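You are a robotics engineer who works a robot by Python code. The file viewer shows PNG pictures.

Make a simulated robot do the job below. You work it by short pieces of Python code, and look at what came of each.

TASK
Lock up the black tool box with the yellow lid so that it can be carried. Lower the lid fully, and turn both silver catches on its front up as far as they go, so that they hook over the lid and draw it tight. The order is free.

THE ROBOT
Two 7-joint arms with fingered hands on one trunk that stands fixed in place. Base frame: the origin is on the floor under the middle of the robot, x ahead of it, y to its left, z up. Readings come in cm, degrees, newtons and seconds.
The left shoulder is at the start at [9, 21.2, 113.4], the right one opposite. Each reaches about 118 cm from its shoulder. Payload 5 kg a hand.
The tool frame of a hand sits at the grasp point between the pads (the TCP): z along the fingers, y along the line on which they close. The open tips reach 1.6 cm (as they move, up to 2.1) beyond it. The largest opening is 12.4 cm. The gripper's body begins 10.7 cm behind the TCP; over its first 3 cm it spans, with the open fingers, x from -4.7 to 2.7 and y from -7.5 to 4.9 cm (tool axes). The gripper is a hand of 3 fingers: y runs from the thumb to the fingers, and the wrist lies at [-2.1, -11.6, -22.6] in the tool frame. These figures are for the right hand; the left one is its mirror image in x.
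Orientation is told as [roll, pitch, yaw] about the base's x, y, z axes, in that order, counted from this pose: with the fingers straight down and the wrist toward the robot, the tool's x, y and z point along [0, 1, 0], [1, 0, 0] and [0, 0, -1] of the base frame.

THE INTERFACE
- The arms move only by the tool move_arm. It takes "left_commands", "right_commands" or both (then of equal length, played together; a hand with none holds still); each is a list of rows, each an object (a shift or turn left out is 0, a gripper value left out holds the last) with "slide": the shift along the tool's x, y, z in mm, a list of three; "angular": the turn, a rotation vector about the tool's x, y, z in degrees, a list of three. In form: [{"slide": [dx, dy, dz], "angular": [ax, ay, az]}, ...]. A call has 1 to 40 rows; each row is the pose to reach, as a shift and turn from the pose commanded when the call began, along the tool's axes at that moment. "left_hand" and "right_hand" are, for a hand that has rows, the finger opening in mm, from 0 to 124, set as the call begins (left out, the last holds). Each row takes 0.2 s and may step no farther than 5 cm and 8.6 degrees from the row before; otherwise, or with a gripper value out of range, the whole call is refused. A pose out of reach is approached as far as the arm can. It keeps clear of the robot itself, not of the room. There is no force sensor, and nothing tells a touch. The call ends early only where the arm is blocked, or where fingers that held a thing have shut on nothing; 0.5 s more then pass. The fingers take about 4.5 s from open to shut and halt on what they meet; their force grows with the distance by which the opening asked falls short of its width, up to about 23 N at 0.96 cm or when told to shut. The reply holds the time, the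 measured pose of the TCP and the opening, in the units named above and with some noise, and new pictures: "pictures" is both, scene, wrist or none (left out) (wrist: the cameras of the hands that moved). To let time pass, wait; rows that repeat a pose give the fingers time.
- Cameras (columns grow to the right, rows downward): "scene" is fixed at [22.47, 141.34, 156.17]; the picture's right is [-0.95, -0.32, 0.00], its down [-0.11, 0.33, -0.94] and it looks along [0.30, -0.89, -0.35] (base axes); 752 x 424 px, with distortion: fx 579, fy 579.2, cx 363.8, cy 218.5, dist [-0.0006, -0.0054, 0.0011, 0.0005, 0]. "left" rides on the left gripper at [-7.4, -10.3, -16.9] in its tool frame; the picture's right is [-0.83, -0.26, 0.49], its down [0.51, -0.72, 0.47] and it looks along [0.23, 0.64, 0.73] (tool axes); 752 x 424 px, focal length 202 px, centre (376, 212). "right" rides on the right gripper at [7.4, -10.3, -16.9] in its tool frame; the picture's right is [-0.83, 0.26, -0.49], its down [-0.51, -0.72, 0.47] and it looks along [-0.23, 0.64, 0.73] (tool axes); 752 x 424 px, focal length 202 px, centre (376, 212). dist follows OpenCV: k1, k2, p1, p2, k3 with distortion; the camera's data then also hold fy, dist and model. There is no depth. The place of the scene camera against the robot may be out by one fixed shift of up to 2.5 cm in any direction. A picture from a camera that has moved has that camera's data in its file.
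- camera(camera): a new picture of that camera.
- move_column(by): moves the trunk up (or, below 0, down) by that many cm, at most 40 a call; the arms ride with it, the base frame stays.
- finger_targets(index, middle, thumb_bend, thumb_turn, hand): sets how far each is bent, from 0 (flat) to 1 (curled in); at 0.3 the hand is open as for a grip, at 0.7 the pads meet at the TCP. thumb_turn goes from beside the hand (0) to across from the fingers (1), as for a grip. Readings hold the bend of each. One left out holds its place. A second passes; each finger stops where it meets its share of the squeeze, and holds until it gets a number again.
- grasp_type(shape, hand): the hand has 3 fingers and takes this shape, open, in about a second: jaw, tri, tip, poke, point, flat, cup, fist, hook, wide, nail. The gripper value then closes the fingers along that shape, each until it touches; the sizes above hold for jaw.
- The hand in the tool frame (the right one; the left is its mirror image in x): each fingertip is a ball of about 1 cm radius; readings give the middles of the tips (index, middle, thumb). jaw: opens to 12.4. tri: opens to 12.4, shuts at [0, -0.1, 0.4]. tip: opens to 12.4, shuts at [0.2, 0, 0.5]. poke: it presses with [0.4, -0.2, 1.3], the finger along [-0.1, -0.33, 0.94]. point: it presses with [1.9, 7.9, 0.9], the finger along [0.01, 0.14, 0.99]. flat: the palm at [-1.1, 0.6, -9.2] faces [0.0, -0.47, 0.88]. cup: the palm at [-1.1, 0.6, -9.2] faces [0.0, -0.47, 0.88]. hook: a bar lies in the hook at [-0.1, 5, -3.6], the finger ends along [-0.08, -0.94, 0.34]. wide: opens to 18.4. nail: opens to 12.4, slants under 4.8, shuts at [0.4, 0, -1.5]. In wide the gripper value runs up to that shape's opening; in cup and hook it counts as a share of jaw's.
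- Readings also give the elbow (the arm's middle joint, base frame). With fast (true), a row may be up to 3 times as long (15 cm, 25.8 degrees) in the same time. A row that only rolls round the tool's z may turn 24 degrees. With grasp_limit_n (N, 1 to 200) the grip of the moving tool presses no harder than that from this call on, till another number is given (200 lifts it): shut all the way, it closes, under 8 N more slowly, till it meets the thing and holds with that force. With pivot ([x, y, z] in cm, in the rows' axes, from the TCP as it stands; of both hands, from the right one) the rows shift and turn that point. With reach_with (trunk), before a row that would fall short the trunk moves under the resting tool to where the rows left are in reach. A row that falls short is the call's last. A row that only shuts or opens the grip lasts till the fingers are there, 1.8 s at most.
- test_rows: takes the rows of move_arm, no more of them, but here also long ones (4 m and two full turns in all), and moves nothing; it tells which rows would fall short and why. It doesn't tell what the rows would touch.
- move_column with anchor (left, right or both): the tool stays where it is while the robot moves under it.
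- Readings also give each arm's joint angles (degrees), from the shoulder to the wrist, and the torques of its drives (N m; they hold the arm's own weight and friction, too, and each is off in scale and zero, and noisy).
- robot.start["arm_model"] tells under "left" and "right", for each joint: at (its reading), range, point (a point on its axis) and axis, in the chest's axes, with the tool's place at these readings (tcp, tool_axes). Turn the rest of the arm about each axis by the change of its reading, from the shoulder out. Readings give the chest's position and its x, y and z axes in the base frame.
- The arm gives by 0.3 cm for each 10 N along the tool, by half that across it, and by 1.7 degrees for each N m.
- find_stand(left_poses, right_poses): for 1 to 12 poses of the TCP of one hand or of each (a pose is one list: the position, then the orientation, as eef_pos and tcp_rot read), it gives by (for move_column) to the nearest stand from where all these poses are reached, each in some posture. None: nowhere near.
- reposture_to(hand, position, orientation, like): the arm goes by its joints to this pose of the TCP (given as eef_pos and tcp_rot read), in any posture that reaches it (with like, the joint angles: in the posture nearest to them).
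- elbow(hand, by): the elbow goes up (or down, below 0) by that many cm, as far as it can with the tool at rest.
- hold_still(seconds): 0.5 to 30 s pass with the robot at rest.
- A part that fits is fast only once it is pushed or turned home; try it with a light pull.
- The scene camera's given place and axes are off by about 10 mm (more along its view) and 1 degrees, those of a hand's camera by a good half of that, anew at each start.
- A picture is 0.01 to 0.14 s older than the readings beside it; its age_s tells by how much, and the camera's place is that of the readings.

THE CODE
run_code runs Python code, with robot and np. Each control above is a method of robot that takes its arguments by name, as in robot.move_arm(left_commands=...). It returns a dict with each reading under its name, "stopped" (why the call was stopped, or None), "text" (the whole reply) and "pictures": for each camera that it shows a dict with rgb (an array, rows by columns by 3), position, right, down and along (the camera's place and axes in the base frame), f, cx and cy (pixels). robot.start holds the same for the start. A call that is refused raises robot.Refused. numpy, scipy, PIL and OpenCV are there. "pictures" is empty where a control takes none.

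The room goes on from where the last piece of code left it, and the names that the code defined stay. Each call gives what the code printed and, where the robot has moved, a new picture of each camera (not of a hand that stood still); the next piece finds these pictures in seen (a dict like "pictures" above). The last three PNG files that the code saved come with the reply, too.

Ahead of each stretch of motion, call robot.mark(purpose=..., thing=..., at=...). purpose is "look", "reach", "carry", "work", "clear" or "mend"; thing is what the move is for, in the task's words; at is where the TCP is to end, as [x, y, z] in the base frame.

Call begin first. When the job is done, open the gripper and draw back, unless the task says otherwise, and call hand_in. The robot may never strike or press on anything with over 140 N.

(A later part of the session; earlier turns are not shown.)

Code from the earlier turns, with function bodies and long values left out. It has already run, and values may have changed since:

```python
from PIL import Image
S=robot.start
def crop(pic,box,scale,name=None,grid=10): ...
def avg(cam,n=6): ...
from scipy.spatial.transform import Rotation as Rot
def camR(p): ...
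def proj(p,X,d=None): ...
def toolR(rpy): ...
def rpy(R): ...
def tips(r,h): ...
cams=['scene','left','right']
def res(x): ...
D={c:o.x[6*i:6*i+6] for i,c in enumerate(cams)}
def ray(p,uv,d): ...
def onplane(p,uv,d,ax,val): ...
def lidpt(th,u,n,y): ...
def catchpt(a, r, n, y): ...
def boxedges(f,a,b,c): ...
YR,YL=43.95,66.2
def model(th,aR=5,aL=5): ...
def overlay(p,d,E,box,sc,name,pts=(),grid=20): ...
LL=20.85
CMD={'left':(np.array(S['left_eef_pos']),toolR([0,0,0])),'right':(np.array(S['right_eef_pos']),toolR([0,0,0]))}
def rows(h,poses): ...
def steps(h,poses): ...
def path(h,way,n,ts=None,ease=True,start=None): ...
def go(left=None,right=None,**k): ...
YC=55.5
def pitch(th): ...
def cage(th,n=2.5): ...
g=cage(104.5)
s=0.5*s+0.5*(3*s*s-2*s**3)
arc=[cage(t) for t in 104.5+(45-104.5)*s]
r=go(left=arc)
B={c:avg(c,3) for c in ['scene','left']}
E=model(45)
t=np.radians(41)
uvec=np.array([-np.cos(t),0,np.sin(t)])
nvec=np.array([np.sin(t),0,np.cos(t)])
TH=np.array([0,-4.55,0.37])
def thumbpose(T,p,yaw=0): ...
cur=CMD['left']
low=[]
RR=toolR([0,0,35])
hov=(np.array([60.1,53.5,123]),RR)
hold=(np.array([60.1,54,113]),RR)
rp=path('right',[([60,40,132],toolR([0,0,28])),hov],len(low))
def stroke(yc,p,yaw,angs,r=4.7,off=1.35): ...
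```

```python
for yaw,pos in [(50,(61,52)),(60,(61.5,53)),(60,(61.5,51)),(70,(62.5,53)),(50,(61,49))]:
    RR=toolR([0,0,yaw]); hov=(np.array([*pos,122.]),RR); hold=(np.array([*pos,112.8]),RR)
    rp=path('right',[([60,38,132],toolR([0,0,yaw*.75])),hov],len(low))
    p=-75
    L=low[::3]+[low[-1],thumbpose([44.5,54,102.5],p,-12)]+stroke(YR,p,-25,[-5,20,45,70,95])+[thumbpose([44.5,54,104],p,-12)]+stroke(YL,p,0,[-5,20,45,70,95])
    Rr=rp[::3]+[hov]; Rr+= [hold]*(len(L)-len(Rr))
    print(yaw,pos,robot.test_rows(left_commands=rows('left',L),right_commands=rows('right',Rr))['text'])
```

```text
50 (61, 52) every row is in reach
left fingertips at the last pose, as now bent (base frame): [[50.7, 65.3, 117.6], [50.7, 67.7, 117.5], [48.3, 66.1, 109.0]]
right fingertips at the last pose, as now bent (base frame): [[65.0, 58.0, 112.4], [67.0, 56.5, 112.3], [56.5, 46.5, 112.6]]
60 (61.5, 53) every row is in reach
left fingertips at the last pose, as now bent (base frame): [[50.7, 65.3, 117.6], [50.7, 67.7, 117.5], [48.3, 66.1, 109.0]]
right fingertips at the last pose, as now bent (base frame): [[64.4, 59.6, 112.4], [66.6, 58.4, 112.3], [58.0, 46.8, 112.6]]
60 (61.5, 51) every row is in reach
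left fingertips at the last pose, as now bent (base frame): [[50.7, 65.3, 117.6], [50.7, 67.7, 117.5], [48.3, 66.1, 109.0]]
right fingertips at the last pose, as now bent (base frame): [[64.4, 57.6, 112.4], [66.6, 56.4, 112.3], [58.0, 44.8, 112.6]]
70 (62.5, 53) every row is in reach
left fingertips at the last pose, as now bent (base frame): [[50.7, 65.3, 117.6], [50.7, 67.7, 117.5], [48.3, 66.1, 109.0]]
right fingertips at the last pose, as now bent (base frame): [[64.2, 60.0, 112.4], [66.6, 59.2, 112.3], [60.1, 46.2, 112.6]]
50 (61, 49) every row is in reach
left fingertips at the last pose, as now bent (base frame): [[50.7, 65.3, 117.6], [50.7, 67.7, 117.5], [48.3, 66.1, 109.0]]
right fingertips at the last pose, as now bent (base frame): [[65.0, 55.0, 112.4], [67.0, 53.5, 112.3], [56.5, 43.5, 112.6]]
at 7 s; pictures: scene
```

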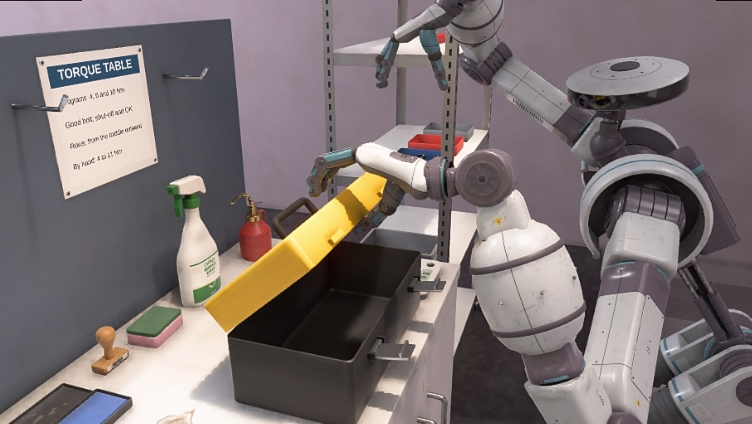

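```python
robot.mark(purpose='work',thing='yellow lid',at=low[-1][0].round(1).tolist())
r=go(left=low)
B={c:avg(c,4) for c in ['scene','left']}
E=model(0)
overlay(B['scene'],D['scene'],E,(210,190,500,424),4,'c1.png',tips(r,'left'))
overlay(B['left'],D['left'],E,(200,100,752,424),2,'c2.png',tips(r,'left'))
```

```text
STOPPED None
time_s: 10.9
left_eef_pos: [48.73, 55.31, 110.97]
left_tcp_rot: [-0.4, -69.9, 0.2]
left_width: 6.73
left_shape: jaw
left_bend: [0.48, 0.48, 0.49, 1.0]
left_fingertips: [[-0.82, 4.42, 0.57], [1.61, 4.24, 0.51], [-0.01, -4.41, 0.44]]
left_joint angles: [29.9, 20.8, 65.2, 138.2, 78.9, -54.2, -21.6]
left_joint torques: [8.29, 21.97, 4.01, 6.79, 0.48, 1.79, 0.13]
left_elbow: [7.68, 41.11, 69.64]
right_eef_pos: [59.15, 9.84, 136.2]
right_tcp_rot: [0.0, 0.0, 0.0]
right_width: 12.38
right_shape: jaw
right_bend: [0.3, 0.3, 0.3, 0.97]
right_fingertips: [[0.93, 7.09, 0.35], [-1.61, 7.25, 0.54], [0.07, -7.18, 0.22]]
right_joint angles: [153.0, 16.0, -64.5, 97.4, -95.0, 114.0, -101.4]
right_joint torques: [25.28, 0.3, 7.4, -6.15, -1.98, -0.27, 0.55]
right_elbow: [49.3, -31.35, 137.66]
left joints allow a turn about the tool's z of: [200.0, -20.0]
trunk travel left (down, up): [-32.5, 23.8]
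chest position: [7.38, -0.1, 114.54]
chest axes: [[0.8315, 0.0, -0.5556], [0.0, 1.0, 0.0], [0.5556, 0.0, 0.8315]]
at 11 s; pictures: scene, left, c1.png, c2.png
```

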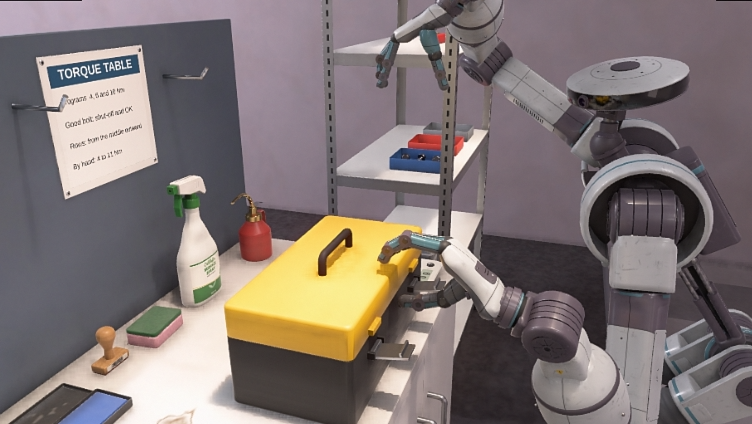

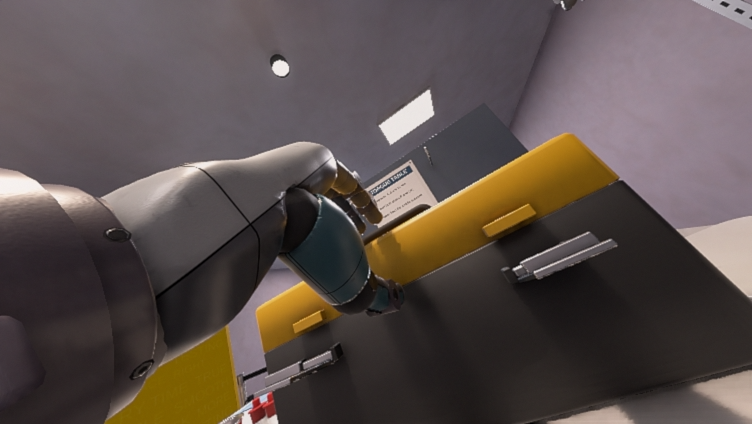

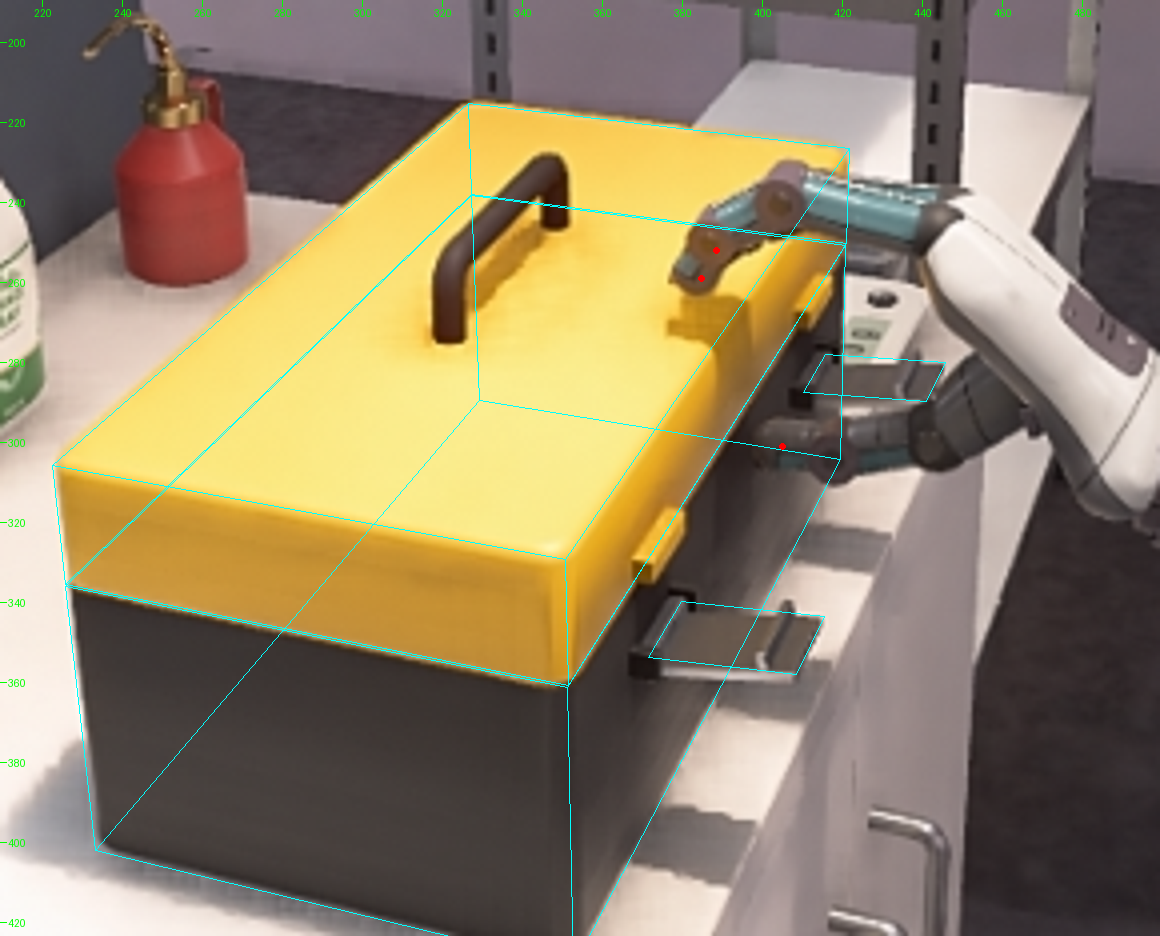

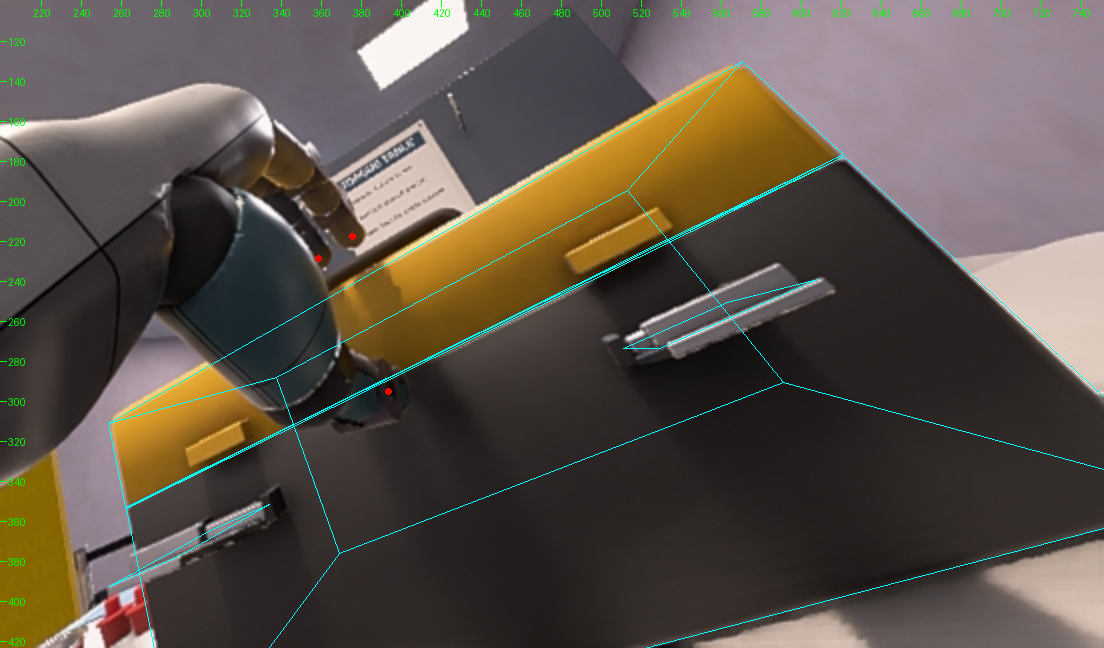

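```python
for uv in [(321.5,274),(348,245.5)]: print('post',onplane(B['scene'],uv,D['scene'],2,112.25))
TH=np.array([0,-4.42,0.43])
RR=toolR([0,0,55]); HP=np.array([60.8,52.3])
N=20
rp=path('right',[([60,36,132.5],toolR([0,0,40])),([60.7,51.3,123],toolR([0,0,54])),([*HP,114.8],RR)],N)
lp=path('left',[thumbpose([45.5,54.3,105.4],-73,-6),thumbpose([44.8,49.5,102.6],-75,-18),thumbpose([44.8,YR,102.4],-75,-25)],N)
print(steps('left',lp),steps('right',rp))
t=robot.test_rows(left_commands=rows('left',lp+stroke(YR,-75,-25,[5,20,45,70,95])),right_commands=rows('right',rp+[(np.array([*HP,112.8]),RR)]*5))['text']; print(t)
if t.startswith('every row'):
    robot.mark(purpose='reach',thing='right silver catch (left hand) and yellow lid (right hand)',at=lp[-1][0].round(1).tolist())
    r=go(left=lp,right=rp)
    B={c:avg(c,3) for c in cams}
    pts=np.r_[tips(r,'left'),tips(r,'right')]; print(pts)
    overlay(B['scene'],D['scene'],E,(260,150,500,380),5,'c1.png',pts)
    overlay(B['right'],D['right'],E,(0,0,752,424),2,'c2.png',pts)
```

```text
post [ 60.43  60.53 112.25]
post [ 60.43  48.39 112.25]
(np.float64(0.9622146767906039), np.float64(1.9455266567608374)) (np.float64(3.980364759151144), np.float64(4.248901774898801))
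every row is in reach
left fingertips at the last pose, as now bent (base frame): [[50.0, 42.2, 117.5], [51.0, 44.4, 117.4], [48.2, 43.9, 109.0]]
right fingertips at the last pose, as now bent (base frame): [[64.2, 58.6, 112.4], [66.4, 57.3, 112.3], [56.8, 46.4, 112.6]]
STOPPED None
time_s: 15.2
left_eef_pos: [45.56, 43.62, 106.7]
left_tcp_rot: [0.0, -74.8, -24.8]
left_width: 6.73
left_shape: jaw
left_bend: [0.48, 0.48, 0.49, 1.0]
left_fingertips: [[-0.82, 4.42, 0.57], [1.61, 4.24, 0.51], [-0.01, -4.41, 0.44]]
left_joint angles: [27.8, 11.8, 63.4, 138.2, 108.2, -62.5, -38.6]
left_joint torques: [6.68, 17.45, 3.39, 8.46, 1.07, 1.49, 0.07]
left_elbow: [5.68, 33.7, 67.07]
right_eef_pos: [61.04, 52.32, 114.77]
right_tcp_rot: [0.1, 0.1, 54.9]
right_width: 12.39
right_shape: jaw
right_bend: [0.3, 0.3, 0.3, 0.97]
right_fingertips: [[0.93, 7.09, 0.35], [-1.61, 7.25, 0.54], [0.07, -7.18, 0.22]]
right_joint angles: [148.0, -19.6, -86.4, 63.4, -87.0, 64.1, -146.4]
right_joint torques: [26.91, 10.42, 9.06, -6.08, -0.88, -0.93, 0.49]
right_elbow: [48.9, -1.65, 131.45]
left joints allow a turn about the tool's z of: [180.0, -20.0]
right joints allow a turn about the tool's z of: [20.0, -20.0]
trunk travel left (down, up): [-32.5, 23.8]
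chest position: [7.45, -0.1, 114.5]
chest axes: [[0.831, 0.0, -0.5563], [0.0, 1.0, 0.0], [0.5563, 0.0, 0.831]]
[[ 46.77  42.16 110.82]
 [ 47.69  44.41 110.66]
 [ 44.89  43.92 102.33]
 [ 64.36  58.66 114.41]
 [ 66.52  57.33 114.21]
 [ 56.85  46.49 114.56]]
at 15 s; pictures: scene, right, left, c1.png, c2.png
```

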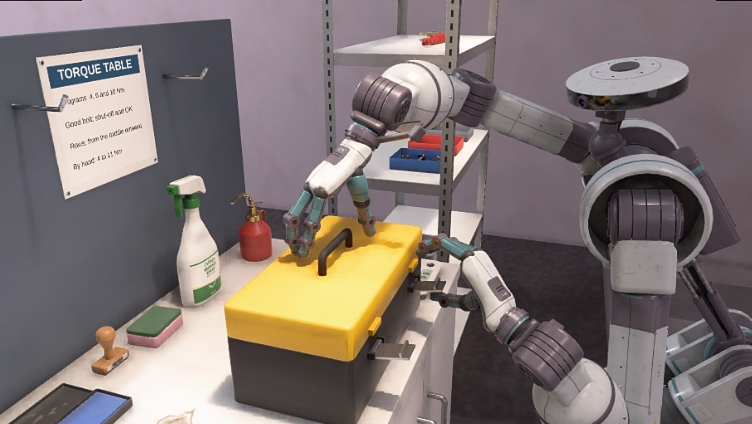

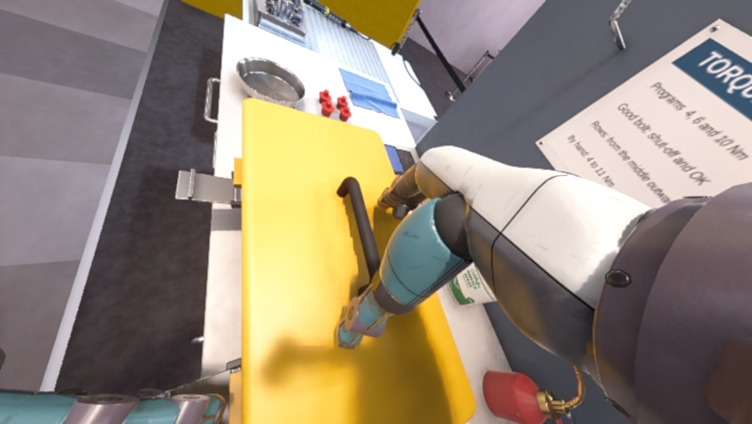

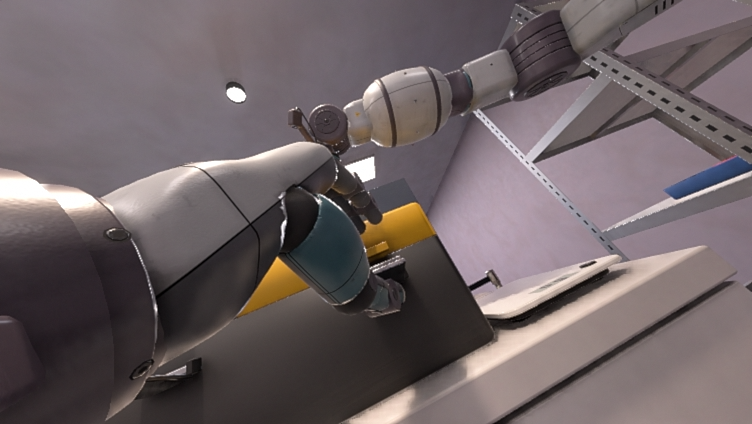

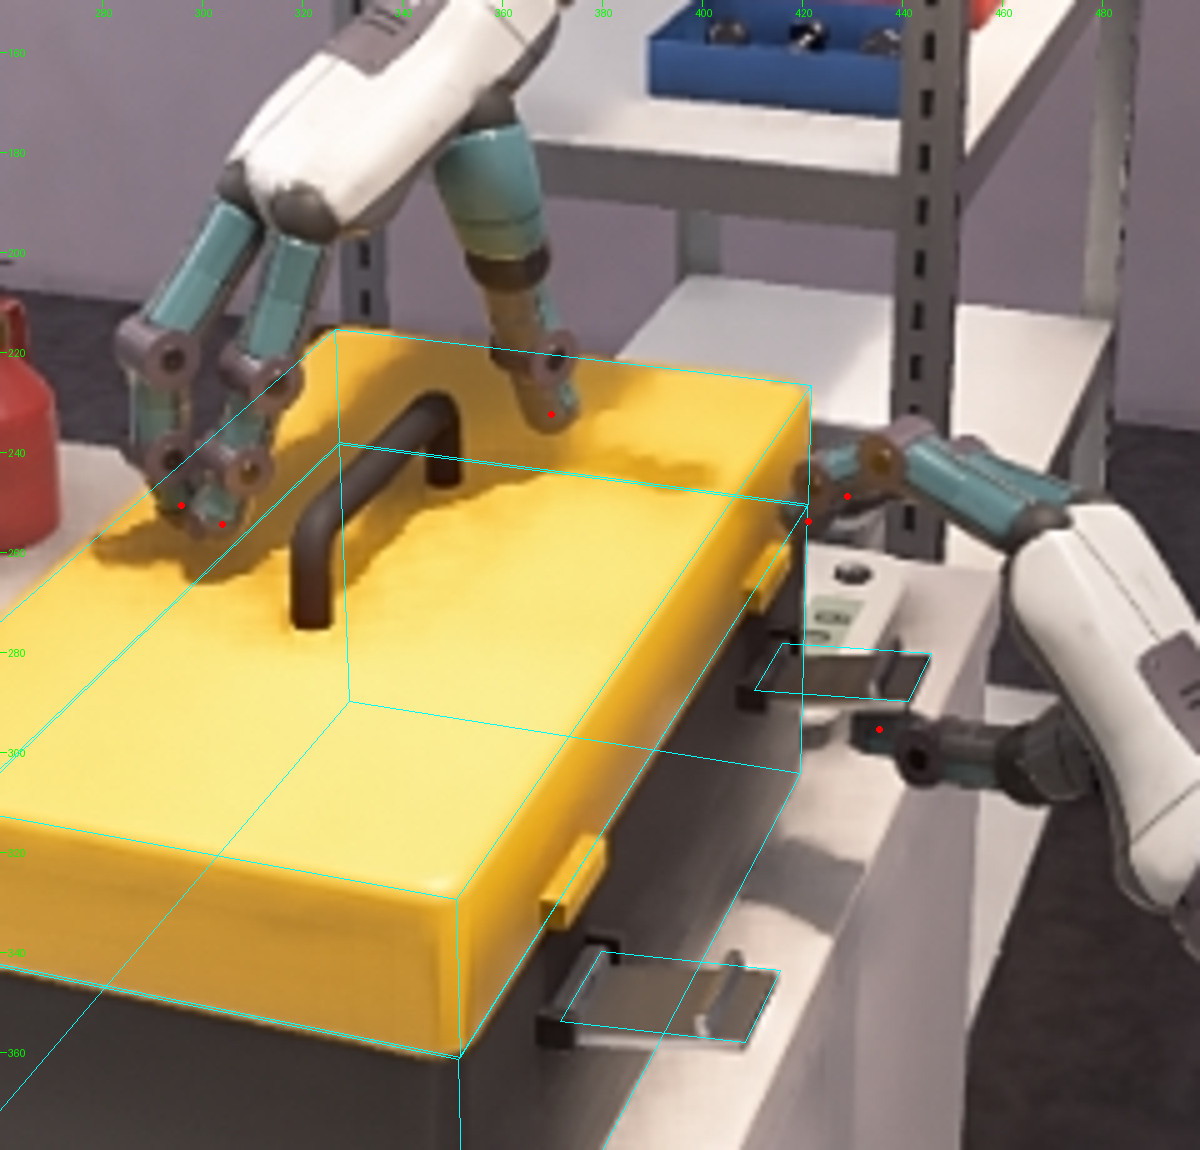

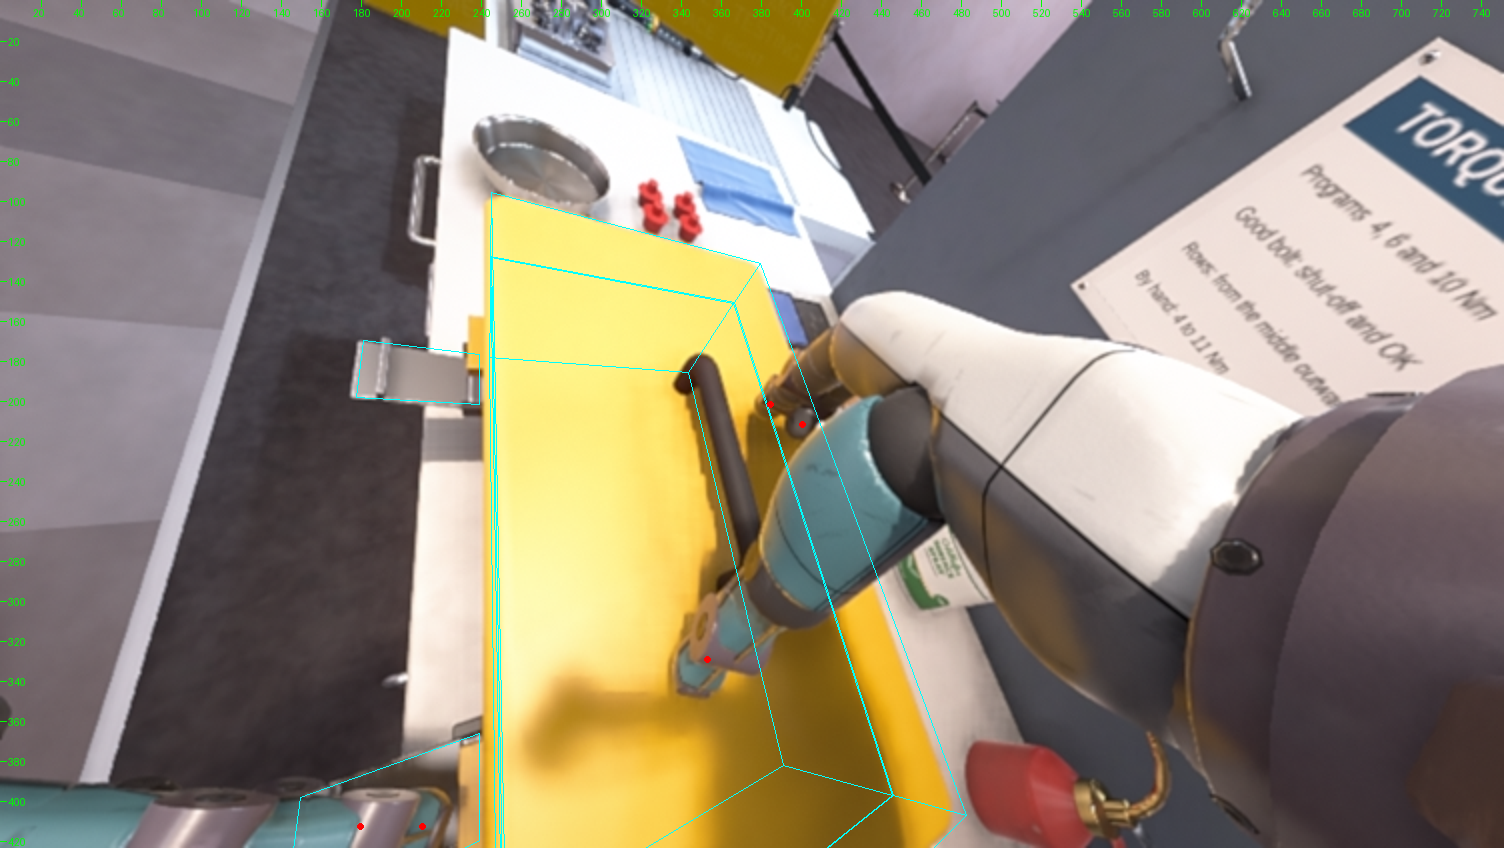

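```python
def fk(r,h):
    m=S['arm_model'][h]; q=np.array(r[h+'_joint angles'])-m['at']
    C=np.array(r['chest axes']).T; c=np.array(r['chest position'])
    R=np.eye(3); t=np.zeros(3); pts=[];axs=[]
    for p,a,dq in zip(m['point'],m['axis'],q):
        p=R@np.array(p)+t; a=R@np.array(a); pts.append(C@p+c); axs.append(C@a)
        Rj=Rot.from_rotvec(a*np.radians(dq)).as_matrix(); R=Rj@R; t=Rj@(t-p)+p
    return np.array(pts),np.array(axs),C@(R@np.array(m['tcp'])+t)+c
def force(r1,r0,h,at=None):
    p,a,tcp=fk(r1,h); at=tcp if at is None else at
    J=np.cross(a,(at-p)/100); dt=np.array(r1[h+'_joint torques'])-np.array(r0[h+'_joint torques'])
    w=1/np.array([1,1,.6,.6,.2,.2,.15])
    return np.linalg.lstsq(J*w[:,None],dt*w,rcond=None)[0]
r_free=r
robot.mark(purpose='work',thing='yellow lid',at=[*HP,113.1])
RR=toolR([0,-1,55])
r=go(right=path('right',[([*HP,113.1],RR)],4))
print(force(r,r_free,'right'),tips(r,'right'))
```

```text
STOPPED None
time_s: 16.3
left_eef_pos: [45.28, 43.46, 106.71]
left_tcp_rot: [0.3, -75.0, -25.2]
left_width: 6.73
left_shape: jaw
left_bend: [0.48, 0.48, 0.49, 1.0]
left_fingertips: [[-0.82, 4.42, 0.57], [1.61, 4.24, 0.51], [-0.01, -4.41, 0.44]]
left_joint angles: [27.8, 11.8, 63.4, 138.2, 108.3, -62.5, -38.6]
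left_joint torques: [6.5, 16.53, 3.51, 8.9, 0.84, 1.64, 0.11]
left_elbow: [5.68, 33.7, 67.07]
right_eef_pos: [60.92, 52.19, 113.64]
right_tcp_rot: [0.0, -1.6, 54.9]
right_width: 12.34
right_shape: jaw
right_bend: [0.3, 0.3, 0.3, 0.97]
right_fingertips: [[0.93, 7.09, 0.35], [-1.55, 7.14, 0.36], [0.03, -7.32, 0.23]]
right_joint angles: [147.9, -18.6, -88.2, 66.1, -88.2, 61.2, -144.1]
right_joint torques: [23.35, 5.21, 6.11, -3.92, -0.35, -0.14, 0.45]
right_elbow: [49.31, -2.71, 131.6]
right joints allow a turn about the tool's z of: [30.0, -20.0]
trunk travel left (down, up): [-32.5, 23.8]
chest position: [7.22, -0.04, 114.6]
chest axes: [[0.8317, 0.0005, -0.5552], [-0.0001, 1.0, 0.0008], [0.5552, -0.0006, 0.8317]]
[-1.35  0.76 -7.86] [[ 64.24  58.53 113.49]
 [ 66.3   57.15 113.48]
 [ 56.69  46.23 113.21]]
at 16 s; pictures: scene, right
```

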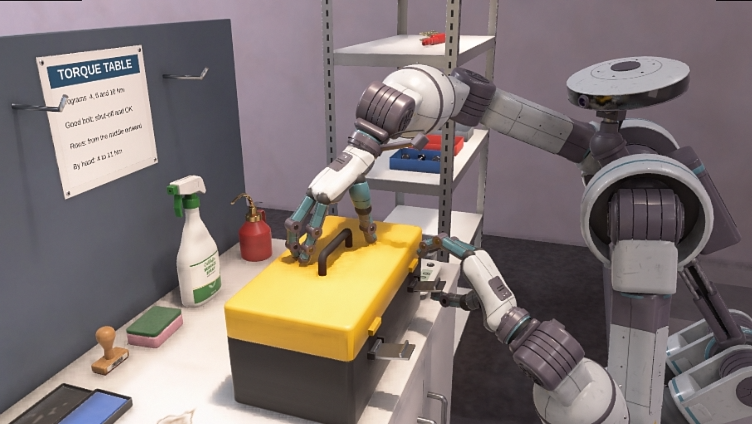

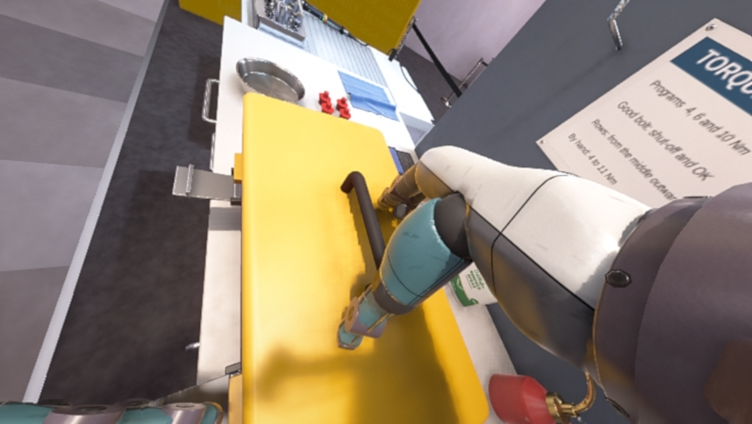

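```python
r0=r
angs=[2,12,24,36,48,59,68,75,81,85,88,90]
lp=stroke(YR,-75,-25,angs)
rp=path('right',[([*HP,112.7],RR)],3); rp+= [rp[-1]]*(len(lp)-3)
robot.mark(purpose='work',thing='right silver catch',at=lp[-1][0].round(1).tolist())
r=go(left=lp,right=rp)
print(force(r,r_free,'right'),force(r,r0,'left',tips(r,'left')[2]),tips(r,'left'),lp[-1][0])
B={c:avg(c,4) for c in cams}
crop(B['scene'],(350,220,480,370),8,'c1.png')
crop(B['left'],(330,220,500,380),6,'c2.png')
crop(B['right'],(130,130,300,424),4,'c3.png')
```

```text
STOPPED None
time_s: 19.2
left_eef_pos: [47.97, 43.54, 113.52]
left_tcp_rot: [-0.5, -74.4, -24.2]
left_width: 6.96
left_shape: jaw
left_bend: [0.48, 0.48, 0.47, 0.99]
left_fingertips: [[-0.82, 4.42, 0.57], [1.61, 4.24, 0.51], [-0.23, -4.66, 0.43]]
left_joint angles: [31.6, 21.8, 59.8, 138.7, 101.2, -57.4, -26.6]
left_joint torques: [9.58, 21.44, 3.16, 5.3, -0.29, 2.22, -0.15]
left_elbow: [9.02, 41.71, 70.04]
right_eef_pos: [60.81, 52.13, 113.8]
right_tcp_rot: [-0.1, -1.4, 55.0]
right_width: 11.5
right_shape: jaw
right_bend: [0.3, 0.29, 0.36, 0.98]
right_fingertips: [[0.93, 7.09, 0.35], [-1.57, 7.41, 0.43], [0.01, -7.08, 0.13]]
right_joint angles: [147.8, -18.7, -88.1, 66.0, -88.1, 61.3, -144.5]
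right_joint torques: [19.75, 3.14, 3.65, -1.44, 0.33, 0.24, 0.55]
right_elbow: [49.26, -2.39, 131.3]
left joints allow a turn about the tool's z of: [180.0, -20.0]
right joints allow a turn about the tool's z of: [30.0, -20.0]
trunk travel left (down, up): [-32.5, 23.8]
chest position: [7.2, -0.17, 114.55]
chest axes: [[0.8322, 0.0007, -0.5544], [0.0, 1.0, 0.0013], [0.5544, -0.0011, 0.8322]]
[ -2.86   1.62 -14.11] [7.17 2.84 1.19] [[ 49.21  42.08 117.63]
 [ 50.13  44.33 117.46]
 [ 47.11  43.67 108.92]] [ 48.51  43.64 113.33]
at 25 s; pictures: scene, right, left, c1.png, c2.png, c3.png
```

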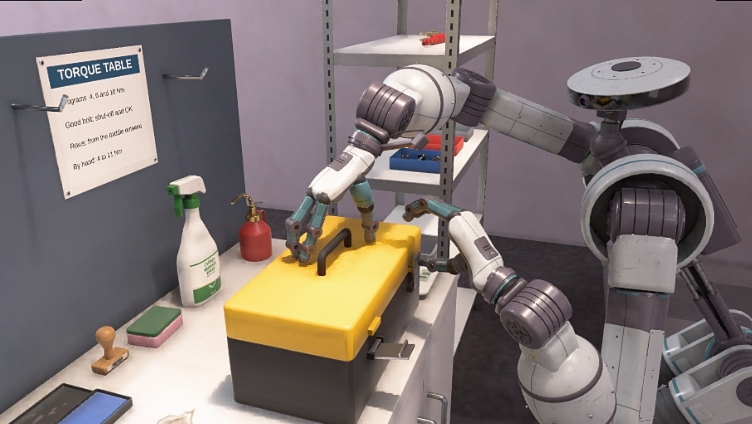

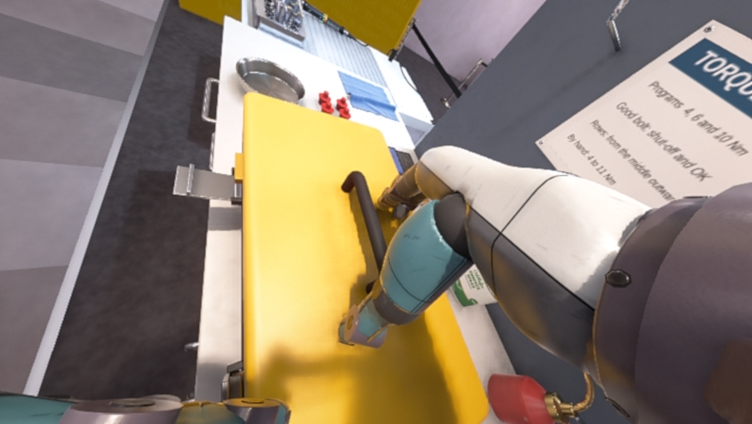

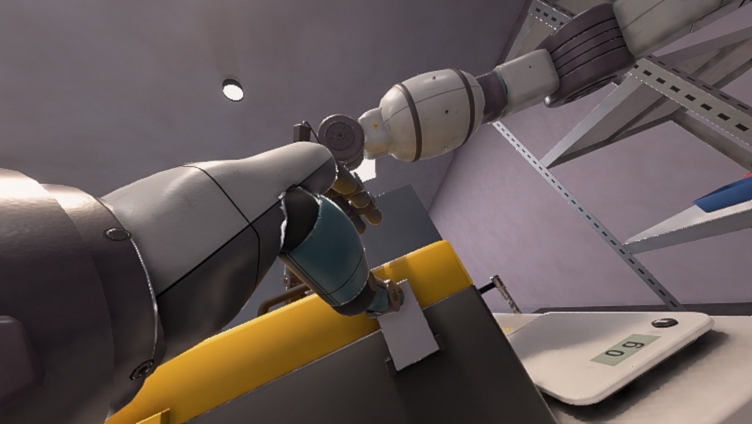

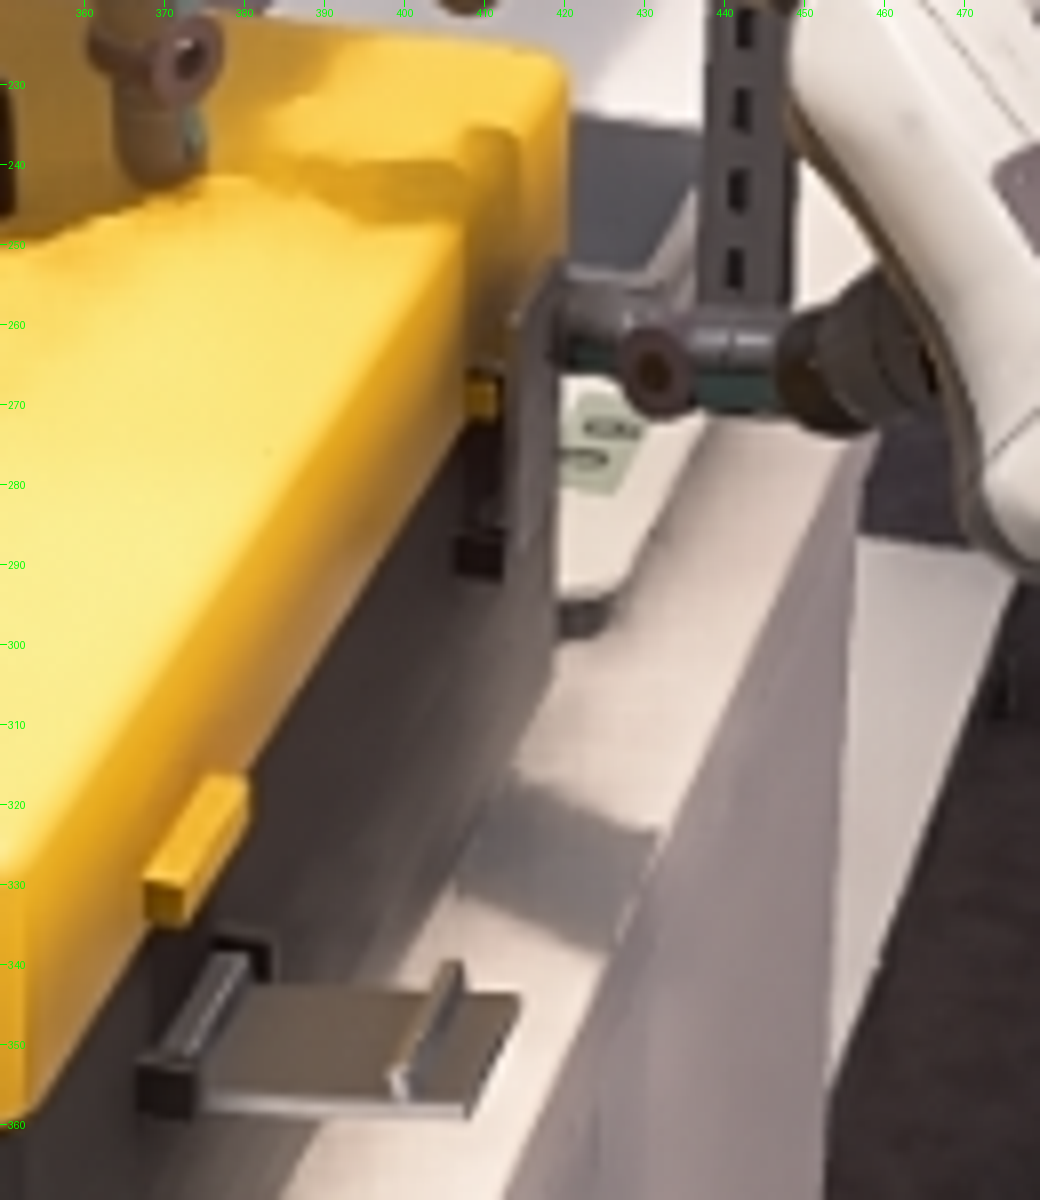

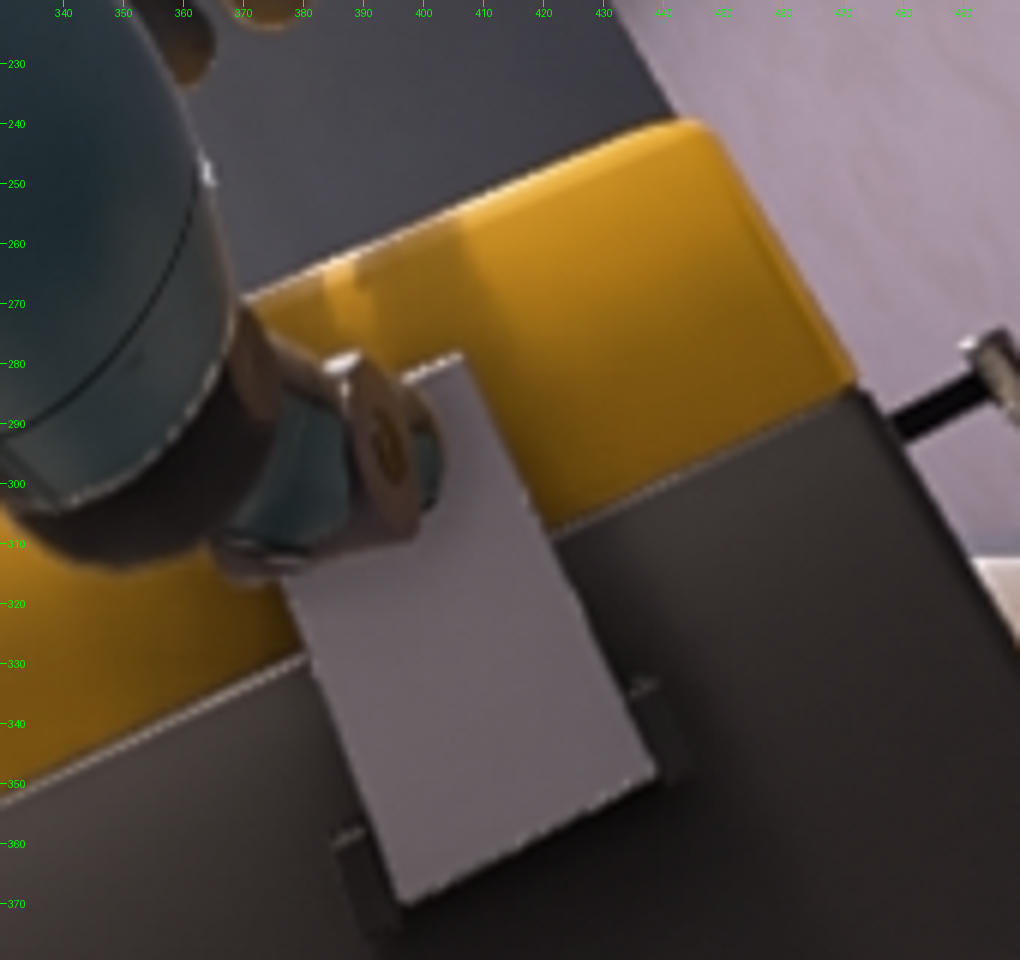

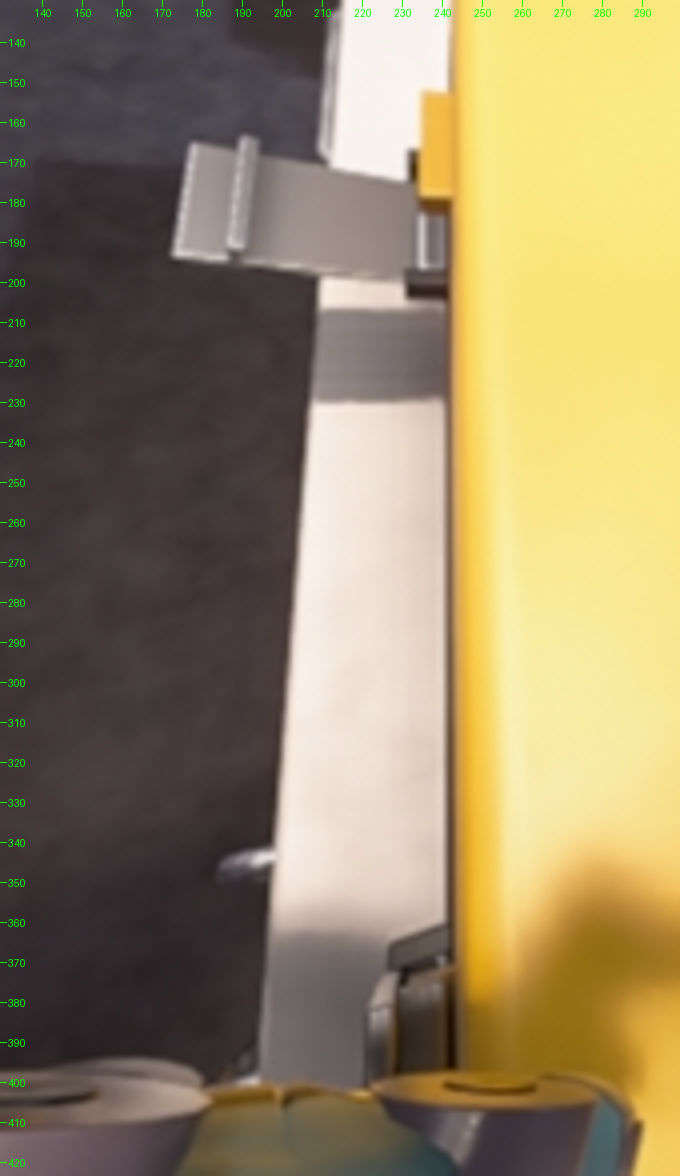

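```python
def side(ims,name):
    W=sum(i.width for i in ims); Hh=max(i.height for i in ims); o_=Image.new('RGB',(W,Hh)); x=0
    for i in ims: o_.paste(i,(x,0)); x+=i.width
    o_.save(name)
B1=B
p,R=CMD['left']
lp=path('left',[(p+[0.55,0,0.1],R)],3)
robot.mark(purpose='work',thing='right silver catch',at=lp[-1][0].round(1).tolist())
r=go(left=lp)
print(force(r,r_free,'right'),force(r,r0,'left',tips(r,'left')[2]),tips(r,'left'),lp[-1][0])
B={c:avg(c,2) for c in cams}
side([crop(b['scene'],(395,235,440,305),14) for b in (B1,B)],'c1.png')
side([crop(b['left'],(360,260,460,380),7) for b in (B1,B)],'c2.png')
side([crop(b['right'],(205,350,260,410),12) for b in (B1,B)],'c3.png')
```

```text
STOPPED None
time_s: 26.8
left_eef_pos: [48.62, 43.44, 113.5]
left_tcp_rot: [-1.3, -74.2, -23.6]
left_width: 6.79
left_shape: jaw
left_bend: [0.48, 0.48, 0.48, 1.0]
left_fingertips: [[-0.82, 4.42, 0.57], [1.61, 4.24, 0.51], [-0.11, -4.49, 0.4]]
left_joint angles: [31.8, 22.2, 59.1, 138.5, 100.4, -57.0, -26.1]
left_joint torques: [11.05, 20.52, 2.93, 3.92, -0.57, 2.55, -0.4]
left_elbow: [9.07, 42.31, 70.22]
right_eef_pos: [61.05, 52.32, 113.78]
right_tcp_rot: [-0.2, -1.6, 54.9]
right_width: 11.28
right_shape: jaw
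right_bend: [0.3, 0.3, 0.38, 0.97]
right_fingertips: [[0.93, 7.09, 0.35], [-1.59, 7.24, 0.52], [0.01, -7.08, 0.13]]
right_joint angles: [147.8, -18.7, -88.2, 65.9, -88.2, 61.2, -144.3]
right_joint torques: [19.72, 1.74, 3.27, 1.64, 1.54, 0.67, 0.59]
right_elbow: [49.36, -2.34, 131.57]
left joints allow a turn about the tool's z of: [180.0, -20.0]
trunk travel left (down, up): [-32.5, 23.8]
chest position: [7.21, -0.15, 114.55]
chest axes: [[0.8321, 0.0007, -0.5546], [0.0, 1.0, 0.0012], [0.5546, -0.001, 0.8321]]
[ -7.62  -0.58 -15.63] [10.41  3.64  1.83] [[ 49.88  41.98 117.6 ]
 [ 50.8   44.23 117.43]
 [ 47.8   43.67 109.07]] [ 49.06  43.64 113.43]
at 30 s; pictures: scene, left, c1.png, c2.png, c3.png
```

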